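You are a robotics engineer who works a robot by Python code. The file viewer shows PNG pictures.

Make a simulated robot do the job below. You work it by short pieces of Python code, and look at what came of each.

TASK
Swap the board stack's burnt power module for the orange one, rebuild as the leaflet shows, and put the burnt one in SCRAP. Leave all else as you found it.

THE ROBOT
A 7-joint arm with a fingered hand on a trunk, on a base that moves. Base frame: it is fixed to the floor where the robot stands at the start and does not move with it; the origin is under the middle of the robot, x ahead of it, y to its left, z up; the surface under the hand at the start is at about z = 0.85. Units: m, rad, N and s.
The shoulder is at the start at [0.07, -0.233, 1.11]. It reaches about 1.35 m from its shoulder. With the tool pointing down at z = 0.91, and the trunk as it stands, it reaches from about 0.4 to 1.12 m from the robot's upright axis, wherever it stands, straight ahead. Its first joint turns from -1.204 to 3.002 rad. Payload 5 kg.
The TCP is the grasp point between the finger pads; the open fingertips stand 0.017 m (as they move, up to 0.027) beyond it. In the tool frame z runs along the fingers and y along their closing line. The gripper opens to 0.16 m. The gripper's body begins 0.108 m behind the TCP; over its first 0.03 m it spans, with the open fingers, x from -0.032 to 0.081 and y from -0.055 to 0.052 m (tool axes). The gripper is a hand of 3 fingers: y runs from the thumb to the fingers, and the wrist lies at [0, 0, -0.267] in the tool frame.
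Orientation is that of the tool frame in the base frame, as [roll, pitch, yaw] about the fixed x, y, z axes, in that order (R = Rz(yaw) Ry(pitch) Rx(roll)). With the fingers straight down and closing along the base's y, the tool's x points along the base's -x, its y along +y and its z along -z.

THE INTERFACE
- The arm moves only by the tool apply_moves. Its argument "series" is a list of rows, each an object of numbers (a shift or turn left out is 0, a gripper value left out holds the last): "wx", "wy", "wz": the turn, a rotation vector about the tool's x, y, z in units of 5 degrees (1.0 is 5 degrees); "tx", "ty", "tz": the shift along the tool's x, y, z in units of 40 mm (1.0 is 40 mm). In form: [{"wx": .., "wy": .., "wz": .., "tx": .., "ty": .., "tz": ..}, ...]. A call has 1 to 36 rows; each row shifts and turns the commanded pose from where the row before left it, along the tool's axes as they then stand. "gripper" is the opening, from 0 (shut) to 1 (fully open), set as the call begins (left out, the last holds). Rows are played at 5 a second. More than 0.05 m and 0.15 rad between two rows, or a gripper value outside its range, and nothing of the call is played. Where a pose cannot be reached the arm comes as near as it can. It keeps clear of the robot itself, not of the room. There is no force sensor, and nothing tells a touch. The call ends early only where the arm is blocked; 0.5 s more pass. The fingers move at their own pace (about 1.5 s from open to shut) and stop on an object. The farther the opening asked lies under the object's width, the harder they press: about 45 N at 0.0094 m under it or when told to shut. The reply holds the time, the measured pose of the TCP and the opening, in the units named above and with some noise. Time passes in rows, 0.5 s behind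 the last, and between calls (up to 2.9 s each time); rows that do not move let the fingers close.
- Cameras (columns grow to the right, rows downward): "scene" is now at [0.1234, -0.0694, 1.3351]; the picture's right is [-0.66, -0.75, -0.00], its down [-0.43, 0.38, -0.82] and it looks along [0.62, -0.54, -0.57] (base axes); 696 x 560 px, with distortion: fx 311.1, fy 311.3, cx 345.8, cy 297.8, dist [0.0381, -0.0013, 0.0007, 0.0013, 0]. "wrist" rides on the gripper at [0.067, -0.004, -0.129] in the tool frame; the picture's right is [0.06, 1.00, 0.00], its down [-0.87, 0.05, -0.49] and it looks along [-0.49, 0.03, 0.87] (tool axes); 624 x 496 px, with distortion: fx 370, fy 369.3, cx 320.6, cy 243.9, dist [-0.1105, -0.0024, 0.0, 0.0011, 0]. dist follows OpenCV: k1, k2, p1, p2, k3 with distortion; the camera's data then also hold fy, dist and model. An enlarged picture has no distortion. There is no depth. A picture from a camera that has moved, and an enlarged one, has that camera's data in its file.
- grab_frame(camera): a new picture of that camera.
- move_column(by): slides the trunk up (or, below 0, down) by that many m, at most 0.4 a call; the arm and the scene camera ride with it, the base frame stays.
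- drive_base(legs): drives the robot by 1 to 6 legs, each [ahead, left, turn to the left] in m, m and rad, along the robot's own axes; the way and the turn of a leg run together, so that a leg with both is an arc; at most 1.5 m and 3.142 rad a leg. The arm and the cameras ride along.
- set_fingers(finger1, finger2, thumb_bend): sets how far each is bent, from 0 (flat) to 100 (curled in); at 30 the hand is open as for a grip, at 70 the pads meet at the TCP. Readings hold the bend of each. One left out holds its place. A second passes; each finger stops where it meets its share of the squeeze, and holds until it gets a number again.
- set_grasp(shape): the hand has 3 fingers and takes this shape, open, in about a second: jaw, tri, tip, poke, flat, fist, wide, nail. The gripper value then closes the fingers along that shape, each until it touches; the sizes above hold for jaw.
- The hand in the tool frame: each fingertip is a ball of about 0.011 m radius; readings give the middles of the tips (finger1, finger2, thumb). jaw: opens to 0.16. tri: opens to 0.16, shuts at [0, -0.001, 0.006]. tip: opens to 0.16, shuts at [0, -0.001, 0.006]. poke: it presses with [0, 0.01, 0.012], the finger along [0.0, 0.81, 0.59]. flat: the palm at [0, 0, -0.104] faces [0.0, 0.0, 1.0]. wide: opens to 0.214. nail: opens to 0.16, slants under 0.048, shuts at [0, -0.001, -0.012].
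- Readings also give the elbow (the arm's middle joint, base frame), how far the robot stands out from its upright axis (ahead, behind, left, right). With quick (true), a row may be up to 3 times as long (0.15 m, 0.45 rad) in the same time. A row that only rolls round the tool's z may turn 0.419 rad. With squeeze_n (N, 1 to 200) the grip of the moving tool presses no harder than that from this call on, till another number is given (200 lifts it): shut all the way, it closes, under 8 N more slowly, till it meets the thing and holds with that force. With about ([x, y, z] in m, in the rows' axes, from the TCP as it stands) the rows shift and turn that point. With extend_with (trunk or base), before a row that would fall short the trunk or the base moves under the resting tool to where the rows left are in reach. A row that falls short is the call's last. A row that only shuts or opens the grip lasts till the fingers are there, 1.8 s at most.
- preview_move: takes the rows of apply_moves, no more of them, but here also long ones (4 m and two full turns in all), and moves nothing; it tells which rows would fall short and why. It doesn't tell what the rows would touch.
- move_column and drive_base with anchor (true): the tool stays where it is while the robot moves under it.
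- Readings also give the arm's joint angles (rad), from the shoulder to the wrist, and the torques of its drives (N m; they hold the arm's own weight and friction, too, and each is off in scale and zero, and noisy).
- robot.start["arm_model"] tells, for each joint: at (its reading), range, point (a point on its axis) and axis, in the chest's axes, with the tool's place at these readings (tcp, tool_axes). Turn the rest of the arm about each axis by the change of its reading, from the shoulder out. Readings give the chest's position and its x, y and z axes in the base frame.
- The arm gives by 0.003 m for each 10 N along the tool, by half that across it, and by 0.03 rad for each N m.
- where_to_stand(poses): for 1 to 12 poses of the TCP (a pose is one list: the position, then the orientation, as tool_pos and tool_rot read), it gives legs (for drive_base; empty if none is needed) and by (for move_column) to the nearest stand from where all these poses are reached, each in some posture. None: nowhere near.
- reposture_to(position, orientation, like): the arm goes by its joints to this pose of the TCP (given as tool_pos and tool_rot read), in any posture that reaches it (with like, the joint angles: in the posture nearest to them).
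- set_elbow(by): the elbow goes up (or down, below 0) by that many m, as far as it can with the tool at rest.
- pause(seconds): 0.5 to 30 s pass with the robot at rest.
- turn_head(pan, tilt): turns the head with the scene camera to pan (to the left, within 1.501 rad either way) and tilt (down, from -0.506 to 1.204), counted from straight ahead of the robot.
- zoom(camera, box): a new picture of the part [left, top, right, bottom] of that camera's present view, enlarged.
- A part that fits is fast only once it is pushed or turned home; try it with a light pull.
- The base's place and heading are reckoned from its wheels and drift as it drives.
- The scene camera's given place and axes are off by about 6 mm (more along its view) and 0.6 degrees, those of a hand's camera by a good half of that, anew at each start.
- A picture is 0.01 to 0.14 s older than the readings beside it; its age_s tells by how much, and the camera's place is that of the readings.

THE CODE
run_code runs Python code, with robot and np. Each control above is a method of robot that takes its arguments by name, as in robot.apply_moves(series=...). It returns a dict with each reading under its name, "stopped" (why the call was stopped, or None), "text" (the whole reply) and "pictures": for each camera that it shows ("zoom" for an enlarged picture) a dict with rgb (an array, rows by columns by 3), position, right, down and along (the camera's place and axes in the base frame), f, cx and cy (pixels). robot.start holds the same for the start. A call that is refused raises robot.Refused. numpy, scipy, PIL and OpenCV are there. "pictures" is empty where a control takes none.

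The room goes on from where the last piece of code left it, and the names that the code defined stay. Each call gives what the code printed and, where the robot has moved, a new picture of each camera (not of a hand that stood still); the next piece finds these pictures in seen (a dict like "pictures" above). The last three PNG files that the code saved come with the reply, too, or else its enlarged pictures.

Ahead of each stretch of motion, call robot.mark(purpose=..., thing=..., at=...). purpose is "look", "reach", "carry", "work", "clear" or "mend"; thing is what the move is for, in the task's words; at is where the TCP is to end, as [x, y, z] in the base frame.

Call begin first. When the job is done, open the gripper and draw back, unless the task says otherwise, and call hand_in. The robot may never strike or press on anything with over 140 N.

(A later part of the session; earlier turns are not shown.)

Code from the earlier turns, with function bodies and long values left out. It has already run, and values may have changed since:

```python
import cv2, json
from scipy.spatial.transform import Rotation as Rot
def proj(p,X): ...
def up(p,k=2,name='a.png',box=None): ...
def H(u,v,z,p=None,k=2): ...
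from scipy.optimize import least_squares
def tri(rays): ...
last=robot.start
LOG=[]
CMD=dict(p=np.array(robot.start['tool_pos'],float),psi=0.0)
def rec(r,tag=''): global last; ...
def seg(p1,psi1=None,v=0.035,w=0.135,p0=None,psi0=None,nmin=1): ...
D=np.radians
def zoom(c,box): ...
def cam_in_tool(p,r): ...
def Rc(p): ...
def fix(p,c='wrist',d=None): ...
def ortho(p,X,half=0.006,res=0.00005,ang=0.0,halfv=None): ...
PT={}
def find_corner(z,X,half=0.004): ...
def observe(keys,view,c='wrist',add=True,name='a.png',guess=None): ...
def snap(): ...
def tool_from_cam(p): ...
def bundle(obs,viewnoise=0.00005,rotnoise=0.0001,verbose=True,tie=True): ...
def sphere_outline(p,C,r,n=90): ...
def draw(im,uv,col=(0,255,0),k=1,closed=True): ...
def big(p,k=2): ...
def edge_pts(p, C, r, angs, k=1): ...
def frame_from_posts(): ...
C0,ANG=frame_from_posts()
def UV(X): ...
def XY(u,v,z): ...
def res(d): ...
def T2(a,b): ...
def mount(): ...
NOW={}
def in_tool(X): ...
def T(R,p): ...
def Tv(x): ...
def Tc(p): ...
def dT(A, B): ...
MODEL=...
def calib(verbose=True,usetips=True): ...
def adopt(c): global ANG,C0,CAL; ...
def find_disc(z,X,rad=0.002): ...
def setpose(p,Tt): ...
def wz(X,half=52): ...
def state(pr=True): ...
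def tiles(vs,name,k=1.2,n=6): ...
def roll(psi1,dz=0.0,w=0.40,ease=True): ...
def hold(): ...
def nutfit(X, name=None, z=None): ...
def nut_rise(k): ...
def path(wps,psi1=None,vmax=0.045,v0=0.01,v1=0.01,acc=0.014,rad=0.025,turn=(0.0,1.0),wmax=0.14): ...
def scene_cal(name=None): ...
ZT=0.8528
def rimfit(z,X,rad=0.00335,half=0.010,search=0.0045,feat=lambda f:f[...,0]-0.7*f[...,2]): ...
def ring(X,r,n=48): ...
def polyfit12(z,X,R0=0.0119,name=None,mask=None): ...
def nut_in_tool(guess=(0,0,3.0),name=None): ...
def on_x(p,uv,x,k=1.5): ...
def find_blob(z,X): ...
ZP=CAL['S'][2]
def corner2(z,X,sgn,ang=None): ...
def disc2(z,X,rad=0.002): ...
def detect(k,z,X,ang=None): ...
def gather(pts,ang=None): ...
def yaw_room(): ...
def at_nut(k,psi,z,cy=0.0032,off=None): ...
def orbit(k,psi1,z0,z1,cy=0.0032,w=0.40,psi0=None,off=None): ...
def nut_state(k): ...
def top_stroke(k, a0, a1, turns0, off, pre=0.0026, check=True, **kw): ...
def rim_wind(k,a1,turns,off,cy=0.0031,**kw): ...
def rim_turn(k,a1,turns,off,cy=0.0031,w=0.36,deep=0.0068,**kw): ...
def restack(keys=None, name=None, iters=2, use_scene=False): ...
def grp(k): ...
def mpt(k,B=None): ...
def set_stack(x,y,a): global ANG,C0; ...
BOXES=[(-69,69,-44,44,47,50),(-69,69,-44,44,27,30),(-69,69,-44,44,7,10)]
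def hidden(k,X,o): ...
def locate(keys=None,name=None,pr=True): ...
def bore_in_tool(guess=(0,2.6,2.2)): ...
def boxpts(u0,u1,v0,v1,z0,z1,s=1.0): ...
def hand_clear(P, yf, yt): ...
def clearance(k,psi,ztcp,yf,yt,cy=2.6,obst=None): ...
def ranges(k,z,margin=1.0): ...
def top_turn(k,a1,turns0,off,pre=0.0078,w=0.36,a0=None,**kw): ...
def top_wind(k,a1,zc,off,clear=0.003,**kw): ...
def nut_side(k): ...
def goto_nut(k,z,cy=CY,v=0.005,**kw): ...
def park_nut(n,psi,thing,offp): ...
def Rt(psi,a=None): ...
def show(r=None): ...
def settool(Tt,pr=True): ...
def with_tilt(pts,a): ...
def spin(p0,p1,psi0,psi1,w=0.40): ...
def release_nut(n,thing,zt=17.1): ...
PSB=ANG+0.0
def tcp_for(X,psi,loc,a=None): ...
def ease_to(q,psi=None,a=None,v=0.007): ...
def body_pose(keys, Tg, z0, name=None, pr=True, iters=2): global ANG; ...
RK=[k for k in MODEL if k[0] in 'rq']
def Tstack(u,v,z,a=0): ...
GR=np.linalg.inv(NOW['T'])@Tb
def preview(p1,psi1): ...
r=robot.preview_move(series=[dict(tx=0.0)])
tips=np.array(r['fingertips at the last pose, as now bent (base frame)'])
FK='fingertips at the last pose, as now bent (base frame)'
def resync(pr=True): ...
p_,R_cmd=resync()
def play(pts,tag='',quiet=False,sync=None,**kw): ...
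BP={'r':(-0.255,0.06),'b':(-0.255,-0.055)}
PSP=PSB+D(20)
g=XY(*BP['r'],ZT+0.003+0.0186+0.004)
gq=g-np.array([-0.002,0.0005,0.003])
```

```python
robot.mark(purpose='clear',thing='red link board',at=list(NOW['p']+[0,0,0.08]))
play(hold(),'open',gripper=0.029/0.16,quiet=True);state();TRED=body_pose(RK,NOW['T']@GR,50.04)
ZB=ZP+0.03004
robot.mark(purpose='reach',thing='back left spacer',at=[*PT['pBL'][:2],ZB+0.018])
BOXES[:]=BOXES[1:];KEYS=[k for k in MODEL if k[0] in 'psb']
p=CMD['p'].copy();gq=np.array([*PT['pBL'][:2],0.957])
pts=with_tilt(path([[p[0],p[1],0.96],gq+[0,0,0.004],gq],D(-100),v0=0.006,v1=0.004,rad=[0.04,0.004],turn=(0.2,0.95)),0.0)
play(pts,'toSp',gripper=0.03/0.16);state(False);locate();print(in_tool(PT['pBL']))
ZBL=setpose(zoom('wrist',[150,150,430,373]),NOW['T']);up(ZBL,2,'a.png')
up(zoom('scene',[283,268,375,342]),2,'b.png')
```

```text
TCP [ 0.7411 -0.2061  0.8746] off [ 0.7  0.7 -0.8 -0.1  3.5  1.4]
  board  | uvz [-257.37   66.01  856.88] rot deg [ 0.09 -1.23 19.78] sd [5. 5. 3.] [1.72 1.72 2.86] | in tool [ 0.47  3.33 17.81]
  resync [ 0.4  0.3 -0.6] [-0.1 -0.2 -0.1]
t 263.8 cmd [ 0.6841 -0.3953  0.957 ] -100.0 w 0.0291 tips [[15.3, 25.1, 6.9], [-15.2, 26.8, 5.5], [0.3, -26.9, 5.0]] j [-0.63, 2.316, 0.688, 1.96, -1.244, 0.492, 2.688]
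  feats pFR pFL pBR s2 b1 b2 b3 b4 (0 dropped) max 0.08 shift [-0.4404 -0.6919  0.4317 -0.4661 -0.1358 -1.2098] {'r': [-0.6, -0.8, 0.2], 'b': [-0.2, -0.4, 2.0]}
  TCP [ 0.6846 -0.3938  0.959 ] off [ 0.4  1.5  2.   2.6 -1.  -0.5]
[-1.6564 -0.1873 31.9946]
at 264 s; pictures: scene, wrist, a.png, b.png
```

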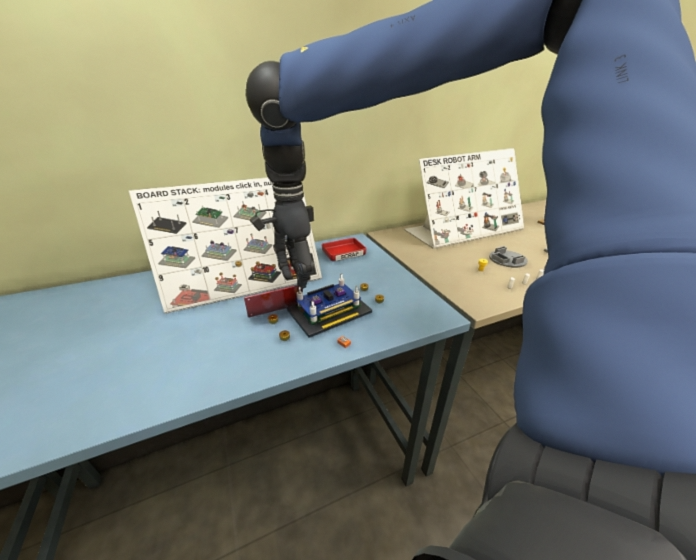

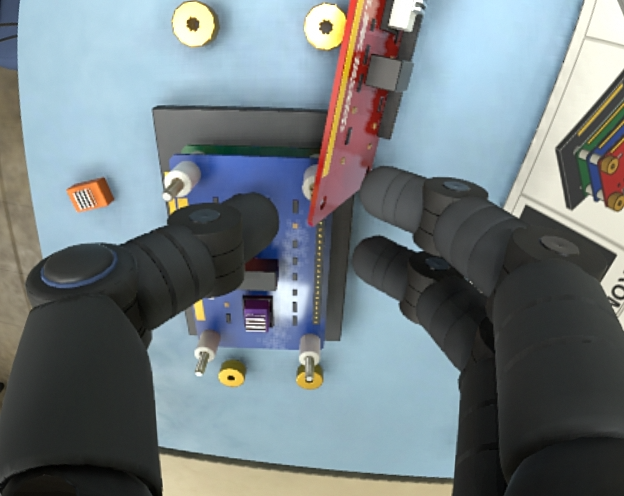

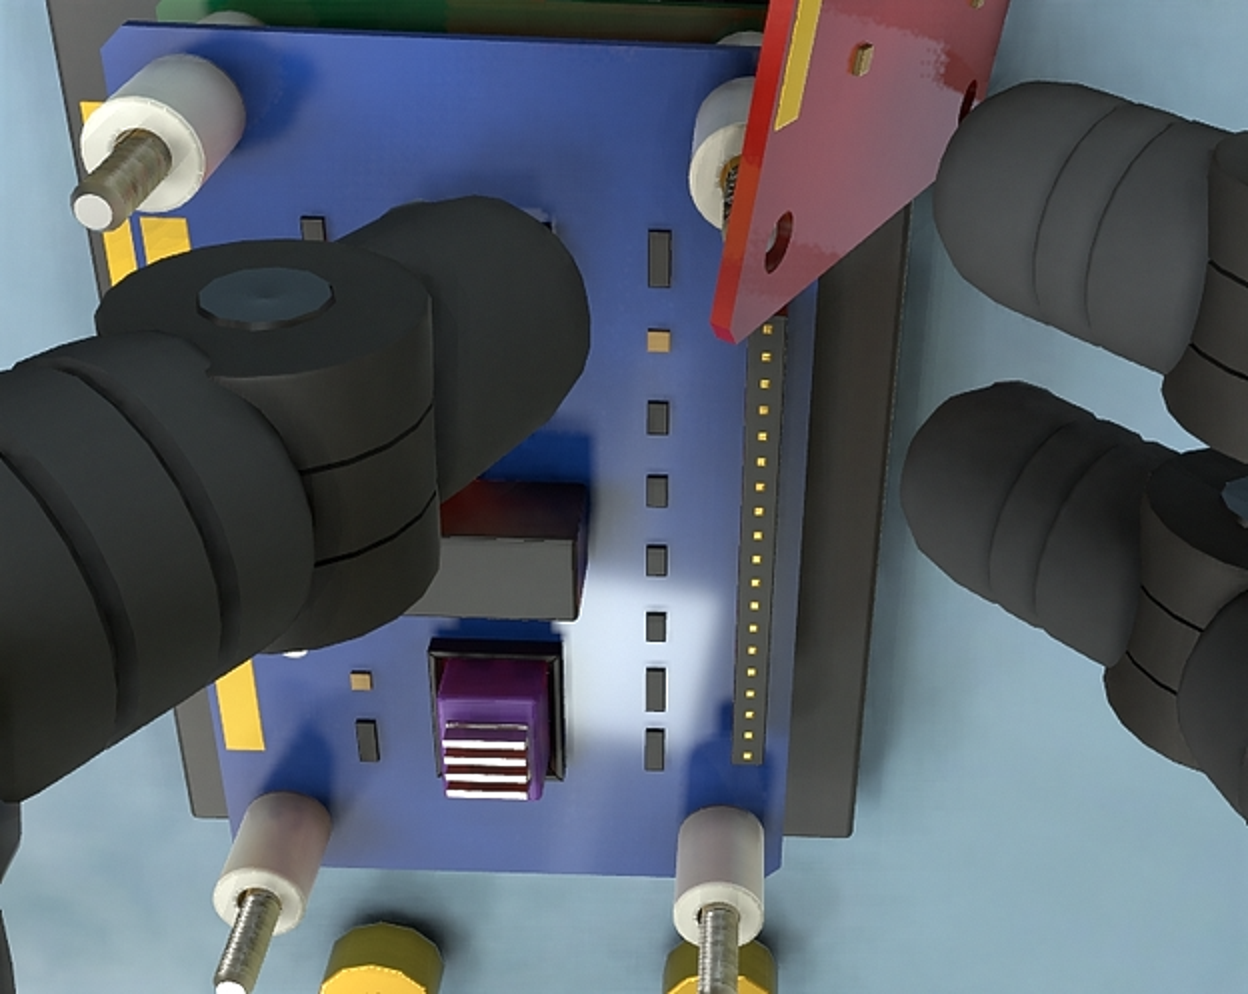

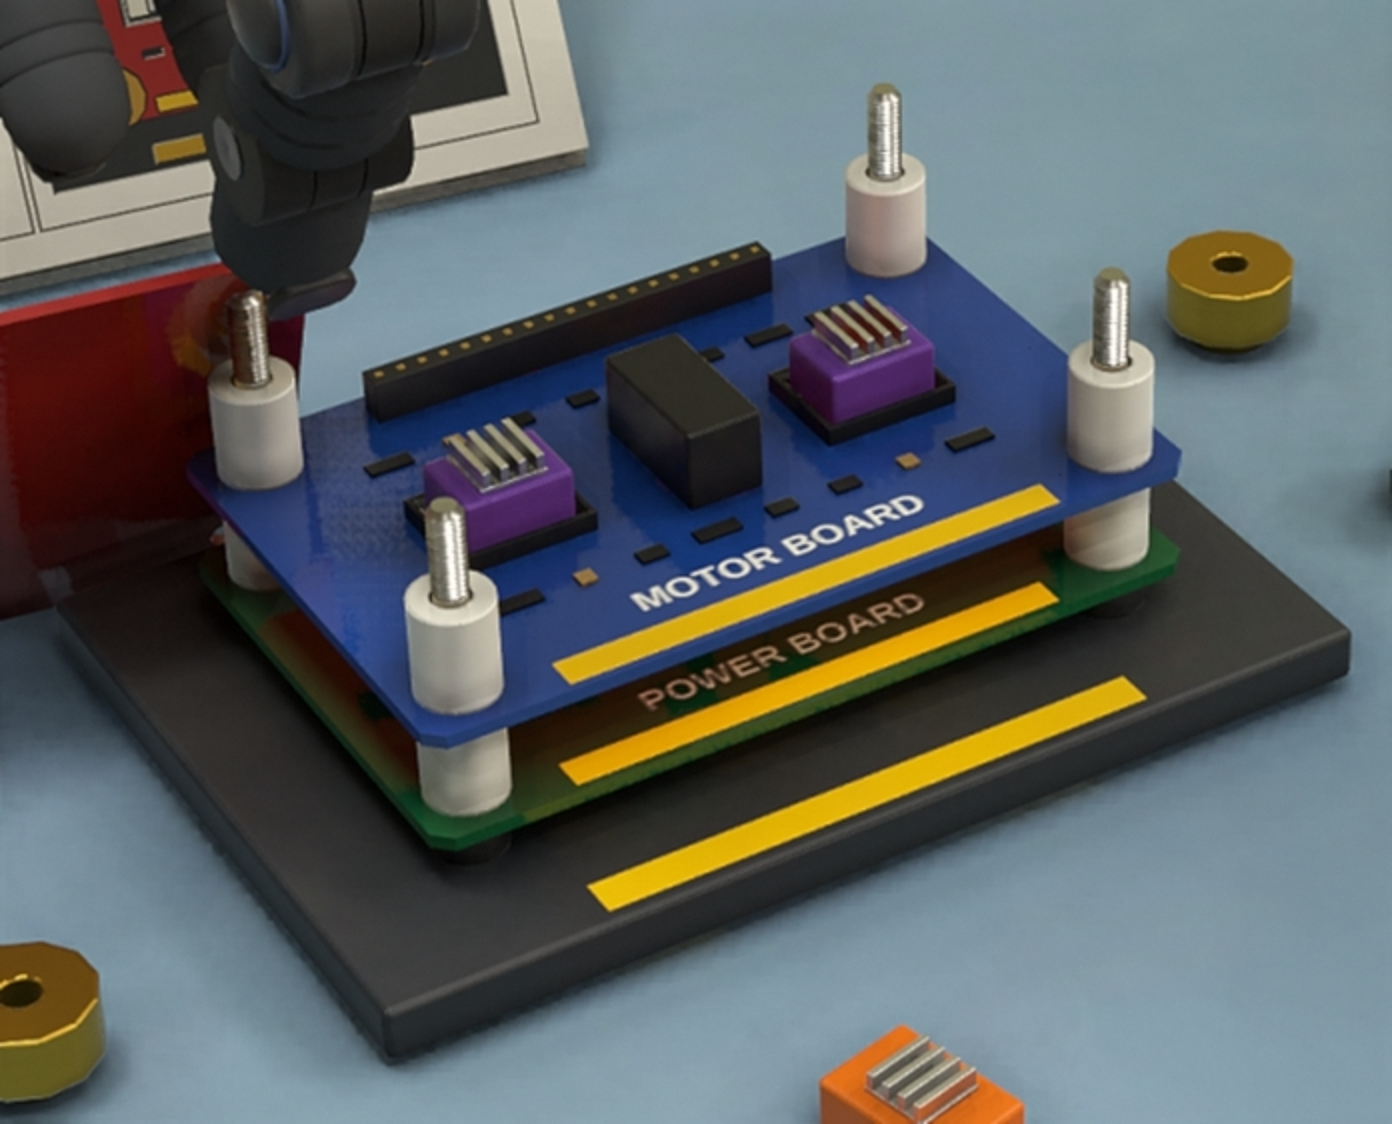

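```python
s=robot.grab_frame(camera='scene')
w=robot.grab_frame(camera='wrist')
print(s['text'][:1500])
from PIL import Image
Image.fromarray(s['pictures']['scene']['rgb']).save('s0.png')
Image.fromarray(w['pictures']['wrist']['rgb']).save('w0.png')
z=robot.zoom(camera='scene',box=[220,255,340,351])
Image.fromarray(z['pictures']['zoom']['rgb']).save('z0.png')
import inspect
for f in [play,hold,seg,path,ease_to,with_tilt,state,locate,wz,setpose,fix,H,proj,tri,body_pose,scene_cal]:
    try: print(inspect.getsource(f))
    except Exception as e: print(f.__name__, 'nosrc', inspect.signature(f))
```

```text
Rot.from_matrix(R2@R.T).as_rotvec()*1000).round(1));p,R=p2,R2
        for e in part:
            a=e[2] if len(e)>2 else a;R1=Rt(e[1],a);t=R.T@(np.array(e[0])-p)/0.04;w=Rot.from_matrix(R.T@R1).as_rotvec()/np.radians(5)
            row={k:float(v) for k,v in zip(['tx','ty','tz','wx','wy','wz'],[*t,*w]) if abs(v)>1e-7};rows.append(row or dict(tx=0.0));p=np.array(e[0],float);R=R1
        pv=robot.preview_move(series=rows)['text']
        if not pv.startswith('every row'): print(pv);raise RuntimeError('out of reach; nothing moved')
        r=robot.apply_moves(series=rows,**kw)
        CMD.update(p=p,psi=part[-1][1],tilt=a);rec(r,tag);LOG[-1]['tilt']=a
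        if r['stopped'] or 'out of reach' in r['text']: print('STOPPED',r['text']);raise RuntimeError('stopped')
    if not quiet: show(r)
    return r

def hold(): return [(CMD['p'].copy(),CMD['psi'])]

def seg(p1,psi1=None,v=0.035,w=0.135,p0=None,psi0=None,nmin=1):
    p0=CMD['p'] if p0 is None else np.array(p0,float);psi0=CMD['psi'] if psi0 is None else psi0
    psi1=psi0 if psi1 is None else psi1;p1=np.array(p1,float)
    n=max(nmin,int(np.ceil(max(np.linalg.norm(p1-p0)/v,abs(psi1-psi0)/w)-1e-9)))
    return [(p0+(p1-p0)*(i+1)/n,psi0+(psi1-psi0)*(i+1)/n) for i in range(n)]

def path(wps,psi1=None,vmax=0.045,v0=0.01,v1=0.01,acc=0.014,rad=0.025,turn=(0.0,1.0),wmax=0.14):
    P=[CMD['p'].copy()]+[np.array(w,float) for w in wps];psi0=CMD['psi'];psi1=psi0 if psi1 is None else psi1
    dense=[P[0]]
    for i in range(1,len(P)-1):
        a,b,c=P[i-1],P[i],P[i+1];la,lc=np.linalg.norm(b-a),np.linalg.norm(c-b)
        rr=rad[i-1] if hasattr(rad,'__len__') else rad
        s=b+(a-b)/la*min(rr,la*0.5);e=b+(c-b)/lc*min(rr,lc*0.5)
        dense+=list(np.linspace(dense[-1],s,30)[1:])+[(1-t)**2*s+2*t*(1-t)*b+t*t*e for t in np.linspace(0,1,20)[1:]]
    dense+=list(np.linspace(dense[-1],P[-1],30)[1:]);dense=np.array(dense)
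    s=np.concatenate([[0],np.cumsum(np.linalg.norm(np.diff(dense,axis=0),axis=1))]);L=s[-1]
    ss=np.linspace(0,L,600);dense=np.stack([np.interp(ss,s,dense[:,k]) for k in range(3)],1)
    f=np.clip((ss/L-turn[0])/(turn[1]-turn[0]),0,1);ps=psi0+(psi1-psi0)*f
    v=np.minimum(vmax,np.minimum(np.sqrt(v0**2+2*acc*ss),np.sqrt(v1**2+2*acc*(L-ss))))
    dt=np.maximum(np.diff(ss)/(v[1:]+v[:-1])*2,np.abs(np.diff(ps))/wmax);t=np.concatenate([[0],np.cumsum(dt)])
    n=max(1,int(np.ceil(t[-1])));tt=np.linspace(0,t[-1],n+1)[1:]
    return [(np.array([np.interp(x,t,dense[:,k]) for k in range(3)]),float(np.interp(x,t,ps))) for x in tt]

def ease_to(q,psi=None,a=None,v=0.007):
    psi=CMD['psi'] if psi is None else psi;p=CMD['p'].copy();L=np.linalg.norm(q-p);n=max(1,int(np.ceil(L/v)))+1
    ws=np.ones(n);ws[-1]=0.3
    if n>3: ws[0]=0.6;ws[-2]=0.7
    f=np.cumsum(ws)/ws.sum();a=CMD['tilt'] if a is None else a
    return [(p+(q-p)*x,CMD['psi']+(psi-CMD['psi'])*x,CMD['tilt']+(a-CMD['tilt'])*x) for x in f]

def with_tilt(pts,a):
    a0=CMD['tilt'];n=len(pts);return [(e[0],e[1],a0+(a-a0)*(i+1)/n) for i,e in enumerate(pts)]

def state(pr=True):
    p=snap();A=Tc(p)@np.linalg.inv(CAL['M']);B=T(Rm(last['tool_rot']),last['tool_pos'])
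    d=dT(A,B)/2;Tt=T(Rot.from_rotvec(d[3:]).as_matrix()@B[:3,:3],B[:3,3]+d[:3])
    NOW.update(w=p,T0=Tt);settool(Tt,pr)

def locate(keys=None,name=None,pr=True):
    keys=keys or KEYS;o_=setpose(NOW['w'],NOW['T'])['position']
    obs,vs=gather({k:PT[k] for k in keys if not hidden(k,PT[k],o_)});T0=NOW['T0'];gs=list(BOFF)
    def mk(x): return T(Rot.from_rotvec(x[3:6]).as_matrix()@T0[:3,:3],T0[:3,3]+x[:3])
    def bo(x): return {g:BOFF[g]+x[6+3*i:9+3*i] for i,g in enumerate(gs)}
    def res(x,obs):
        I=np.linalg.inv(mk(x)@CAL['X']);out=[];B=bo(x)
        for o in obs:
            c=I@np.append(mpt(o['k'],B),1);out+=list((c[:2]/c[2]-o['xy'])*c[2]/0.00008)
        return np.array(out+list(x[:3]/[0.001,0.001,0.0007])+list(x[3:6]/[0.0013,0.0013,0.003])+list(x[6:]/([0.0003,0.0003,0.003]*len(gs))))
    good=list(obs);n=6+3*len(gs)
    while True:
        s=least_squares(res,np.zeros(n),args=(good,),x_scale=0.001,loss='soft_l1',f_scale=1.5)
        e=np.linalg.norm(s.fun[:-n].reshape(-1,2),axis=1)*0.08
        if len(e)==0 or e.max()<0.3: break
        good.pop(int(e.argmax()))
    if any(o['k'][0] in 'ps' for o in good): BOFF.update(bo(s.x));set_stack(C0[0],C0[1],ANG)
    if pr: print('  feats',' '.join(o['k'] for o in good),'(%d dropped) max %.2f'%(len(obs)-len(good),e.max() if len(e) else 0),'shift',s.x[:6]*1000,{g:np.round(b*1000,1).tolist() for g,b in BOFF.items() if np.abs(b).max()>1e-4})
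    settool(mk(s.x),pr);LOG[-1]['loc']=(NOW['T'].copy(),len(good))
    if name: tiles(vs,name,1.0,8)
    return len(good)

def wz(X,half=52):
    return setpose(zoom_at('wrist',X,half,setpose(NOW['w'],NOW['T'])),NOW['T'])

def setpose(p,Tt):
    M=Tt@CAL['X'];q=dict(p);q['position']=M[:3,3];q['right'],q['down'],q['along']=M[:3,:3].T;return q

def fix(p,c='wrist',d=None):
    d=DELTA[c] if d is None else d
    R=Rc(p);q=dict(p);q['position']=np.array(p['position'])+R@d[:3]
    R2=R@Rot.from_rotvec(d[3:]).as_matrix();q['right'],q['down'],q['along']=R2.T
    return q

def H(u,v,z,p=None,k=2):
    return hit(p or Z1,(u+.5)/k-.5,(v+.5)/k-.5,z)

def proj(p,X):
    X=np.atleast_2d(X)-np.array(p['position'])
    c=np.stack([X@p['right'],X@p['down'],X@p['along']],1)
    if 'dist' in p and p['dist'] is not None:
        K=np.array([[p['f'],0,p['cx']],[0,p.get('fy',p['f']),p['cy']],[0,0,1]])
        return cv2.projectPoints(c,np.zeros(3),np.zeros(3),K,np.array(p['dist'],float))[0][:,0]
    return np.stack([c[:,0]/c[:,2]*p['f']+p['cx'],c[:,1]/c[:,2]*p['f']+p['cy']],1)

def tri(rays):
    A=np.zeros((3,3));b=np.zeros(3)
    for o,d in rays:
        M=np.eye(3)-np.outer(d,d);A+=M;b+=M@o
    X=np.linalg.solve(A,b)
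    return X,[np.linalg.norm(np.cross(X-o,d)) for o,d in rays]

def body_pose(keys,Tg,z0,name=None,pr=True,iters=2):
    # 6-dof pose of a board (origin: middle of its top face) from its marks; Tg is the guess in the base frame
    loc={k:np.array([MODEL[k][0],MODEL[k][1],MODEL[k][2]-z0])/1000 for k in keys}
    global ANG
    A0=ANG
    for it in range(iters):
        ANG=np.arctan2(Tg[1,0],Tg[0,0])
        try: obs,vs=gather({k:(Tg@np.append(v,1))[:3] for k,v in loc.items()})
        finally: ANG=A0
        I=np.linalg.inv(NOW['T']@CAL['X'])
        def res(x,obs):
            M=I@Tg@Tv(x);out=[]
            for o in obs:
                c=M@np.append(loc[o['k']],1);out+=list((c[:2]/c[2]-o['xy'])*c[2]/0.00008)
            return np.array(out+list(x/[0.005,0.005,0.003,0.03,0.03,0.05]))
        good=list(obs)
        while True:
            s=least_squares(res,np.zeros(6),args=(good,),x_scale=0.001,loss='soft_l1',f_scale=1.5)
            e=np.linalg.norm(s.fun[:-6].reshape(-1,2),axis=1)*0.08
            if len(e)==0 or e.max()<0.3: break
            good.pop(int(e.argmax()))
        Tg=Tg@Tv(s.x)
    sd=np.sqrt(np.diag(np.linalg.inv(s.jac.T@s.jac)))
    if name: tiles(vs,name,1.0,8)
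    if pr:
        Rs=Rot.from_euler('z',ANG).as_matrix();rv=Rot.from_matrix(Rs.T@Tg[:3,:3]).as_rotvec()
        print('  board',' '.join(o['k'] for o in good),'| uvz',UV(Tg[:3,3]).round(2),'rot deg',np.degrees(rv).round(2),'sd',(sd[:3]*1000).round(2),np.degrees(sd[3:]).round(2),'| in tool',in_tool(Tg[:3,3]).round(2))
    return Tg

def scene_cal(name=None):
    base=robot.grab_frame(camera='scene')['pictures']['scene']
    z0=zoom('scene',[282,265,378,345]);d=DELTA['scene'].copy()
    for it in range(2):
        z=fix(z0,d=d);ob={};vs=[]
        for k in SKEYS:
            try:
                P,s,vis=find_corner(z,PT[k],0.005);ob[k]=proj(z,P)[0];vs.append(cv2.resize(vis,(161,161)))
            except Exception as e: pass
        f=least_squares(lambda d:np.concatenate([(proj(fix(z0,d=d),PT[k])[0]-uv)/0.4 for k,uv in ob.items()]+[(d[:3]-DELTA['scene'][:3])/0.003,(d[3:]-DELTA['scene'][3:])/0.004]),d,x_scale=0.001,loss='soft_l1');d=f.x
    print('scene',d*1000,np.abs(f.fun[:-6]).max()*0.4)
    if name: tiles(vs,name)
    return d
at 264 s; pictures: s0.png, w0.png, z0.png
```

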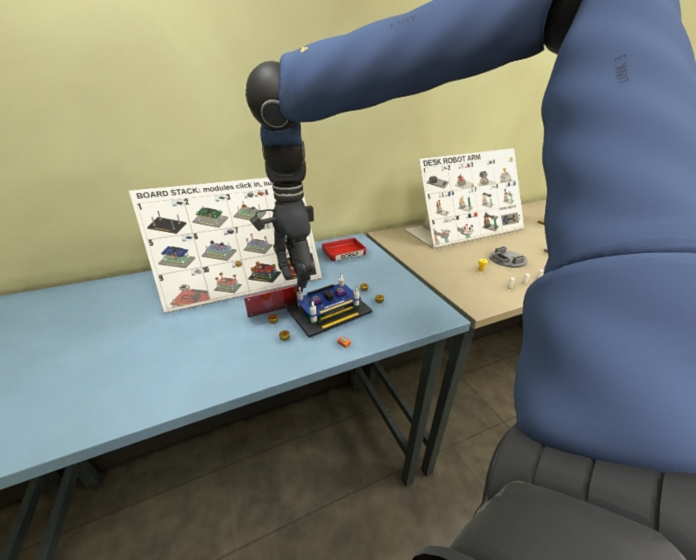

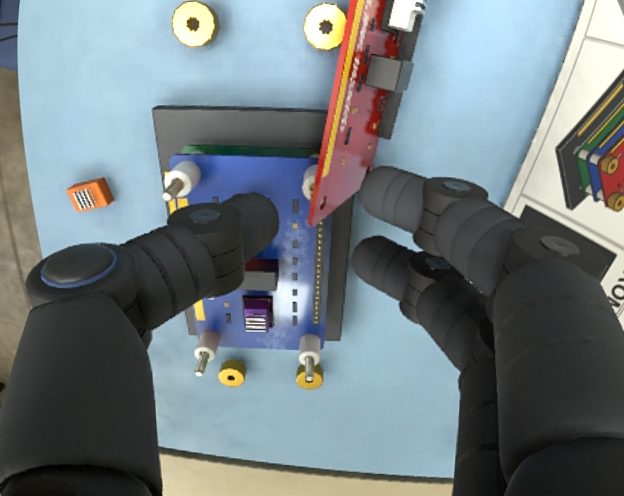

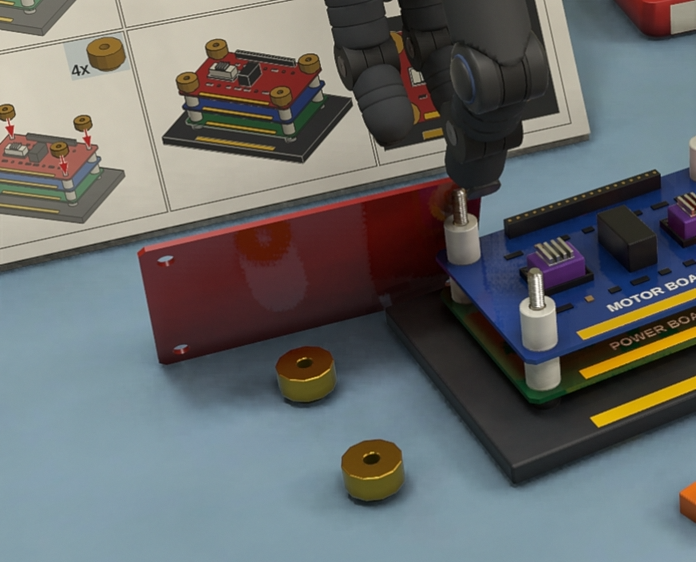

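```python
state()
print(CMD, last.keys())
print({k:last[k] for k in last if k not in('text','pictures')})
z1=zoom('scene',[235,270,335,350]);up(z1,2,'a.png')
z2=wz(XY(-0.07,0.045,0.90),110);up(z2,2,'b.png')
z3=setpose(zoom('wrist',[300,0,500,160]),NOW['T']);up(z3,2,'c.png')
```

```text
TCP [ 0.685  -0.3931  0.9586] off [ 0.9  2.2  1.6  3.1 -0.9  0.7]
{'p': array([ 0.6841, -0.3953,  0.957 ]), 'psi': -1.7453292519943295, 'tilt': np.float64(0.0)} dict_keys(['stopped', 'text', 't', 'tool_pos', 'tool_rot', 'grip_width', 'shape', 'bend', 'fingertips', 'joint angles', 'joint torques', 'elbow', "joints allow a turn about the tool's z of", 'trunk travel left (down, up)', 'robot x, y, heading', 'stands out', 'chest position', 'chest axes', 'head pan, tilt', 'pictures'])
{'stopped': None, 't': 263.8, 'tool_pos': [0.685, -0.393, 0.9586], 'tool_rot': [3.141, -0.003, 1.397], 'grip_width': 0.0291, 'shape': 'jaw', 'bend': [63.0, 62.0, 63.0], 'fingertips': [[0.0153, 0.0251, 0.0069], [-0.0152, 0.0268, 0.0055], [0.0003, -0.0269, 0.005]], 'joint angles': [-0.63, 2.316, 0.688, 1.96, -1.244, 0.492, 2.688], 'joint torques': [33.27, 18.11, 14.16, -5.35, 0.1, -0.04, -0.05], 'elbow': [0.3304, -0.6304, 1.4137], "joints allow a turn about the tool's z of": [0.349, -5.76], 'trunk travel left (down, up)': [-0.5, 0.44], 'robot x, y, heading': [0.0003, 0.0034, -0.008], 'stands out': [0.762, 0.28, 0.28, 0.738], 'chest position': [0.0046, -0.0045, 1.1093], 'chest axes': [[1.0, 0.0001, -0.0035], [-0.0001, 1.0, 0.0045], [0.0035, -0.0045, 1.0]], 'head pan, tilt': [-0.716, 0.602]}
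at 264 s; pictures: a.png, b.png, c.png
```

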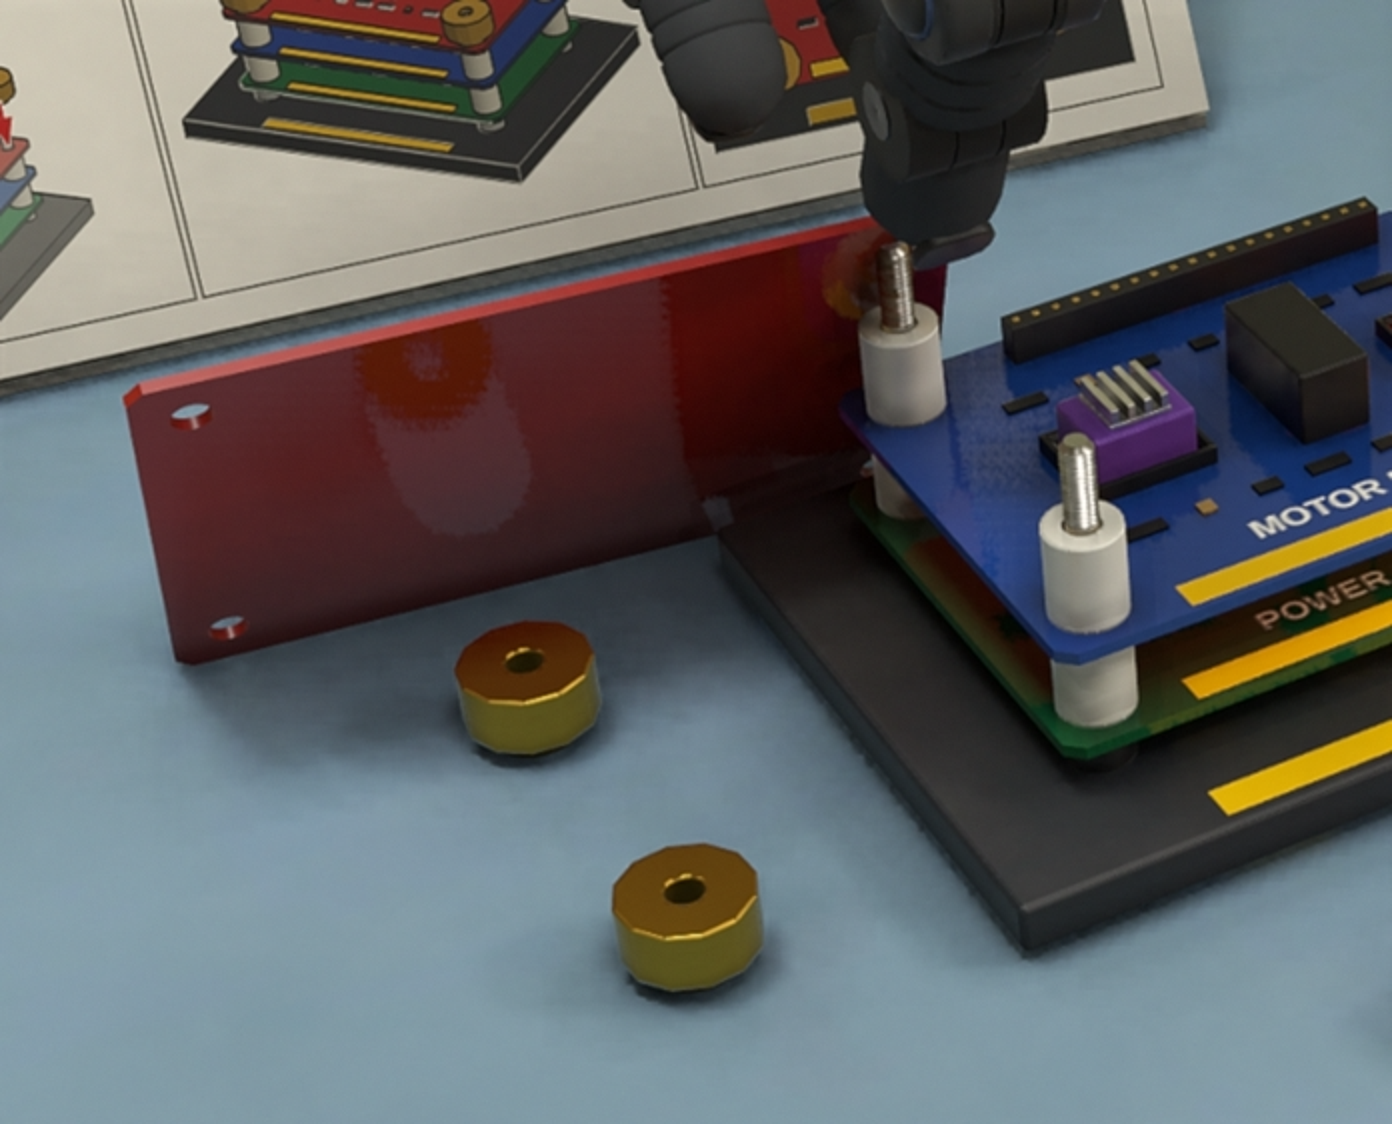

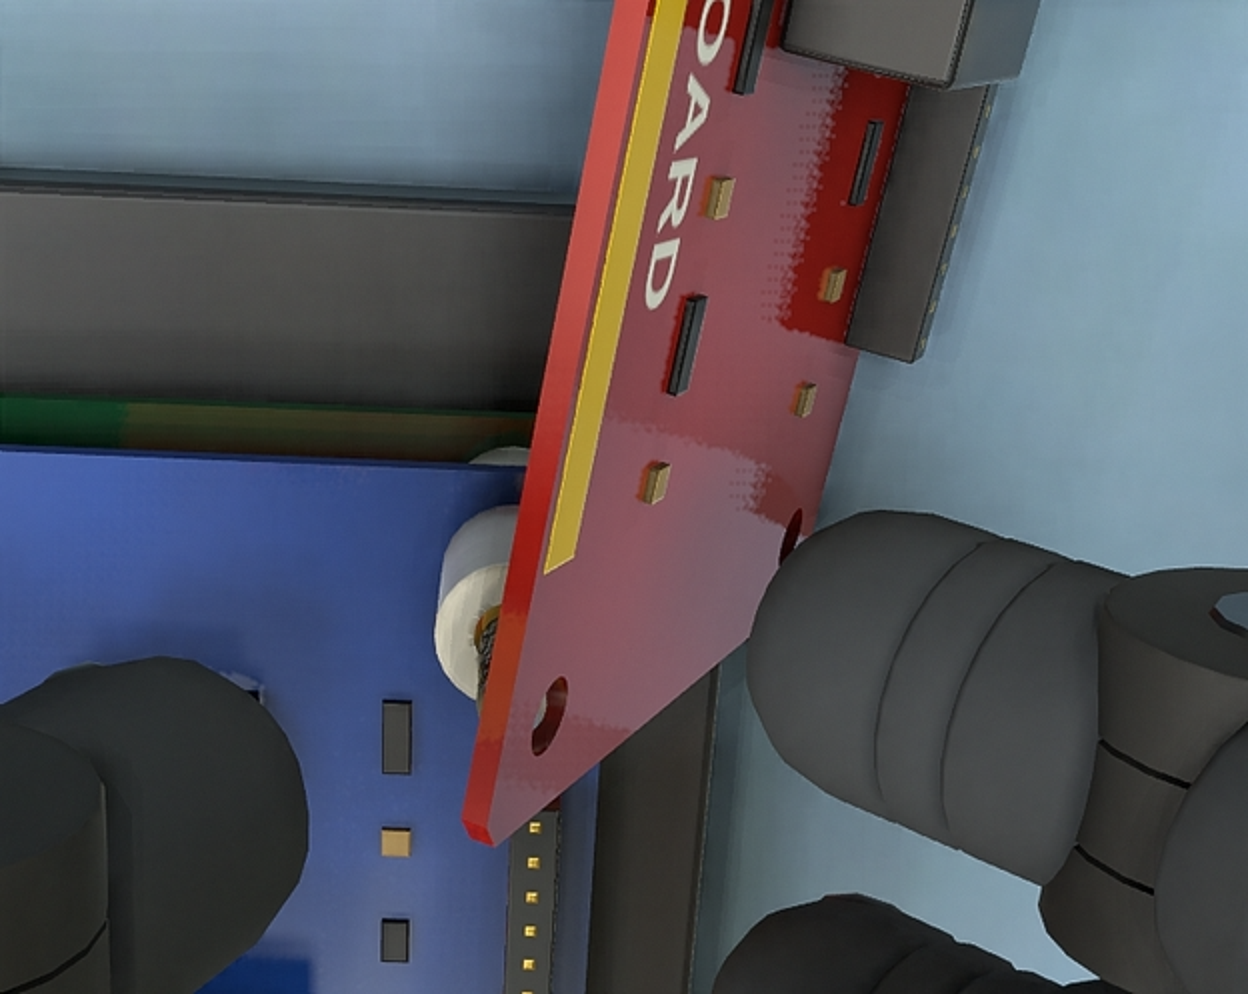

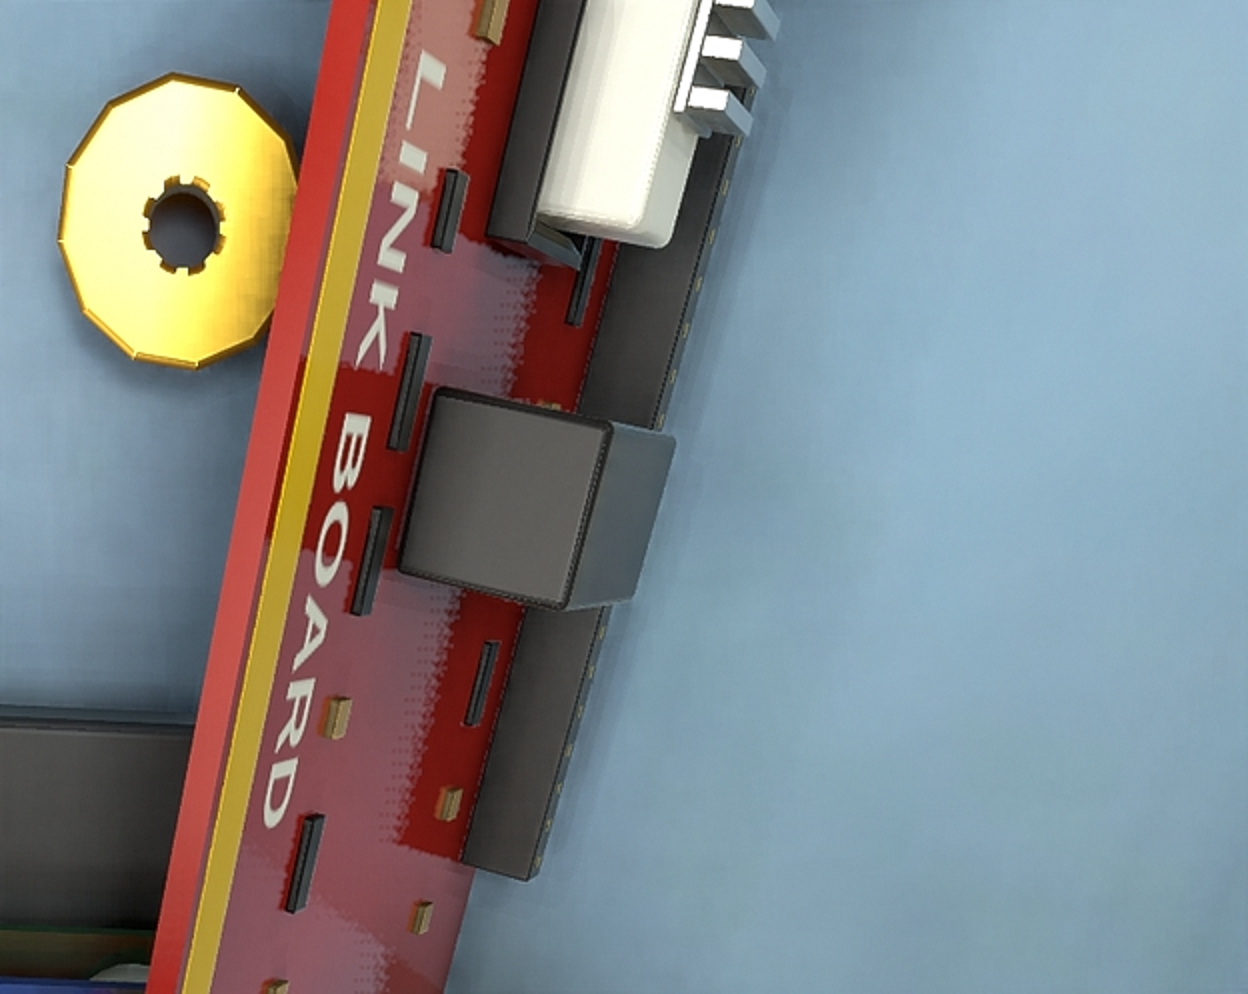

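```python
SKEYS=['s1','s2','s3','s4','b1','b2','b3','b4']
ds=scene_cal('t.png')
locate(['pFR','pFL','pBR','s1','s2','s3','s4','b1','b2','b3','b4'])
Z1s=fix(z1,d=ds);z2=setpose(z2,NOW['T']) if False else z2
z2=wz(XY(-0.07,0.045,0.90),110);z3=setpose(zoom('wrist',[300,0,500,160]),NOW['T'])
def px(u,v,k=2): return np.array([(u+.5)/k-.5,(v+.5)/k-.5])
obs=[(Z1s,(-60,-35,-3),px(191,414)),(Z1s,(-60,35,-3),px(227,627)),
     (z2,(60,-35,0),px(550,716)),(z2,(45,-43.5,0),px(546,573)),(z2,(45,-37.5,0),px(574,557)),
     (z2,(38,36.5,0),px(846,345)),(z2,(38,36.5,8),px(914,362)),
     (z3,(38,36.5,0),px(464,861)),(z3,(7,-14,0),px(399,571)),(z3,(-7,-14,0),px(434,387)),(z3,(7,-14,15),px(568,610)),(z3,(-7,-14,15),px(611,421))]
Rs=Rot.from_euler('z',ANG).as_matrix()
def mkT(x): return T(Rs@Rot.from_euler('z',x[3]).as_matrix()@Rot.from_euler('y',x[4]).as_matrix()@Rot.from_euler('x',x[5]).as_matrix(),XY(x[0],x[1],x[2]))
def rs(x):
    M=mkT(x);return np.concatenate([proj(p,(M@np.append(np.array(L)/1000,1))[:3])[0]-uv for p,L,uv in obs])
f=least_squares(rs,[-0.11,0.06,0.9,-0.1,0,-1.3],x_scale=0.01,loss='soft_l1')
print(f.x[:3]*1000,np.degrees(f.x[3:]));print(f.fun.reshape(-1,2).round(1))
TRED=mkT(f.x)
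for L in [(-69,-44,0),(69,-44,0),(69,44,0),(-69,44,0),(-69,44,-3),(69,44,-3),(69,-44,-3),(-69,-44,-3),(0,0,0),(38,40.5,8),(-38,40.5,8)]:
    X=(TRED@np.append(np.array(L)/1000,1))[:3];print(L,UV(X).round(1),'tool',in_tool(X).round(1))
print('post BL in board',(np.linalg.inv(TRED)@np.append(PT['pBL'],1))[:3]*1000)
```

```text
scene [-2.5952  0.5144  5.0637  5.4774 -4.9005  1.3737] 0.4102653044039357
  feats pFR pFL pBR s2 b1 b2 b3 b4 (0 dropped) max 0.08 shift [-0.4532 -0.6795  0.4393 -0.4491 -0.1886 -1.0831] {'r': [-0.6, -0.8, 0.2], 'b': [-0.2, -0.3, 2.2]}
  TCP [ 0.6846 -0.3938  0.959 ] off [ 0.4  1.5  2.   2.6 -1.1 -0.3]
[-116.2128   61.7768  891.0194] [ -8.3012   0.6412 -65.7034]
[[ 0.1  4.4]
 [-1.1  3. ]
 [ 0.2 -0. ]
 [-0.8  1.5]
 [-0.2  0.9]
 [-0.4  0.2]
 [-0.1  1.7]
 [ 0.6 -3.7]
 [-1.3 -1.2]
 [ 2.8 -2.7]
 [-0.2  0.9]
 [ 4.3  0.3]]
(-69, -44, 0) [-186.7   53.8  931.9] tool [125.4  15.7  27.5]
(69, -44, 0) [-50.1  33.8 930.3] tool [-11.6  -1.1  28.6]
(69, 44, 0) [-45.8  69.8 850.1] tool [-15.3  34.9 108.8]
(-69, 44, 0) [-182.3   89.7  851.7] tool [121.7  51.7 107.7]
(-69, 44, -3) [-182.7   87.   850.5] tool [122.   49.  108.9]
(69, 44, -3) [-46.2  67.1 848.9] tool [-15.   32.2 110.1]
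(69, -44, -3) [-50.5  31.1 929.1] tool [-11.2  -3.8  29.8]
(-69, -44, -3) [-187.1   51.1  930.7] tool [125.7  13.   28.7]
(0, 0, 0) [-116.2   61.8  891. ] tool [55.  25.3 68.1]
(38, 40.5, 8) [-75.5  80.  857. ] tool [ 14.7  44.5 102.1]
(-38, 40.5, 8) [-150.7   91.   857.8] tool [ 90.1  53.7 101.4]
post BL in board [ 59.0836 -40.9499  -1.68  ]
at 264 s; pictures: t.png
```

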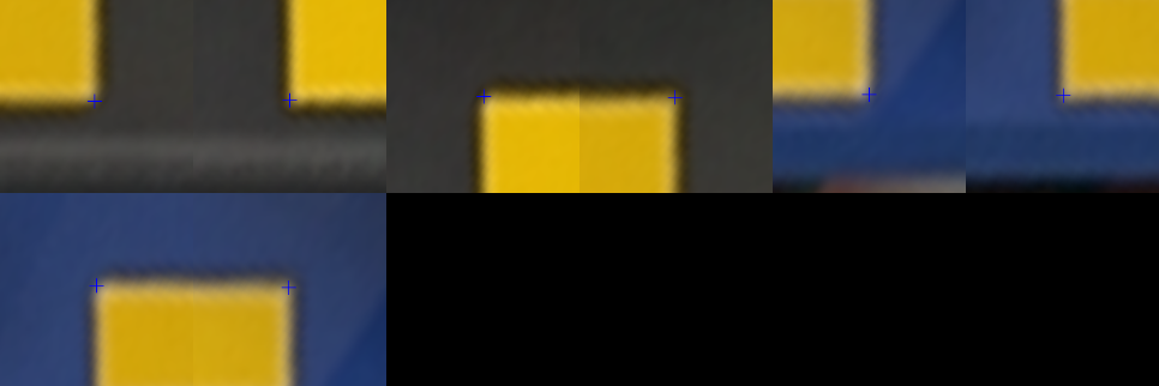

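```python
zb=wz(XY(0,0,0.893),150)
im,G=ortho(zb,XY(0,0,ZB),0.08,res=0.00013,ang=ANG,halfv=0.06)
im=im.copy()
def g2(u,v): return (int(round(u/0.13+im.shape[1]//2)),int(round(-v/0.13+im.shape[0]//2)))
for u in range(-80,81,10): cv2.line(im,g2(u,-60),g2(u,-56),(255,0,0),1);cv2.putText(im,str(u),g2(u,-56),0,0.4,(255,0,0),1)
for v in range(-60,61,10): cv2.line(im,g2(-80,v),g2(-76,v),(255,0,0),1);cv2.putText(im,str(v),g2(-76,v),0,0.4,(255,0,0),1)
cv2.rectangle(im,g2(-69,44),g2(69,-44),(0,255,0),1)
Image.fromarray(im).save('a.png')
def draw(p,M,k=2,name='b.png',hu=69,hv=44):
    im=cv2.resize(p['rgb'],None,fx=k,fy=k,interpolation=cv2.INTER_CUBIC)
    for z in (0,-3):
        P=np.array([(M@np.array([a*hu/1000,b*hv/1000,z/1000,1]))[:3] for a,b in [(-1,-1),(1,-1),(1,1),(-1,1)]])
        uv=(proj(p,P)+.5)*k-.5;cv2.polylines(im,[uv.round().astype(np.int32)],True,(0,255,0),1)
    Image.fromarray(im).save(name)
draw(Z1s,TRED,2,'b.png');draw(z2,TRED,2,'c.png')
```

```text
at 264 s; pictures: a.png, b.png, c.png
```

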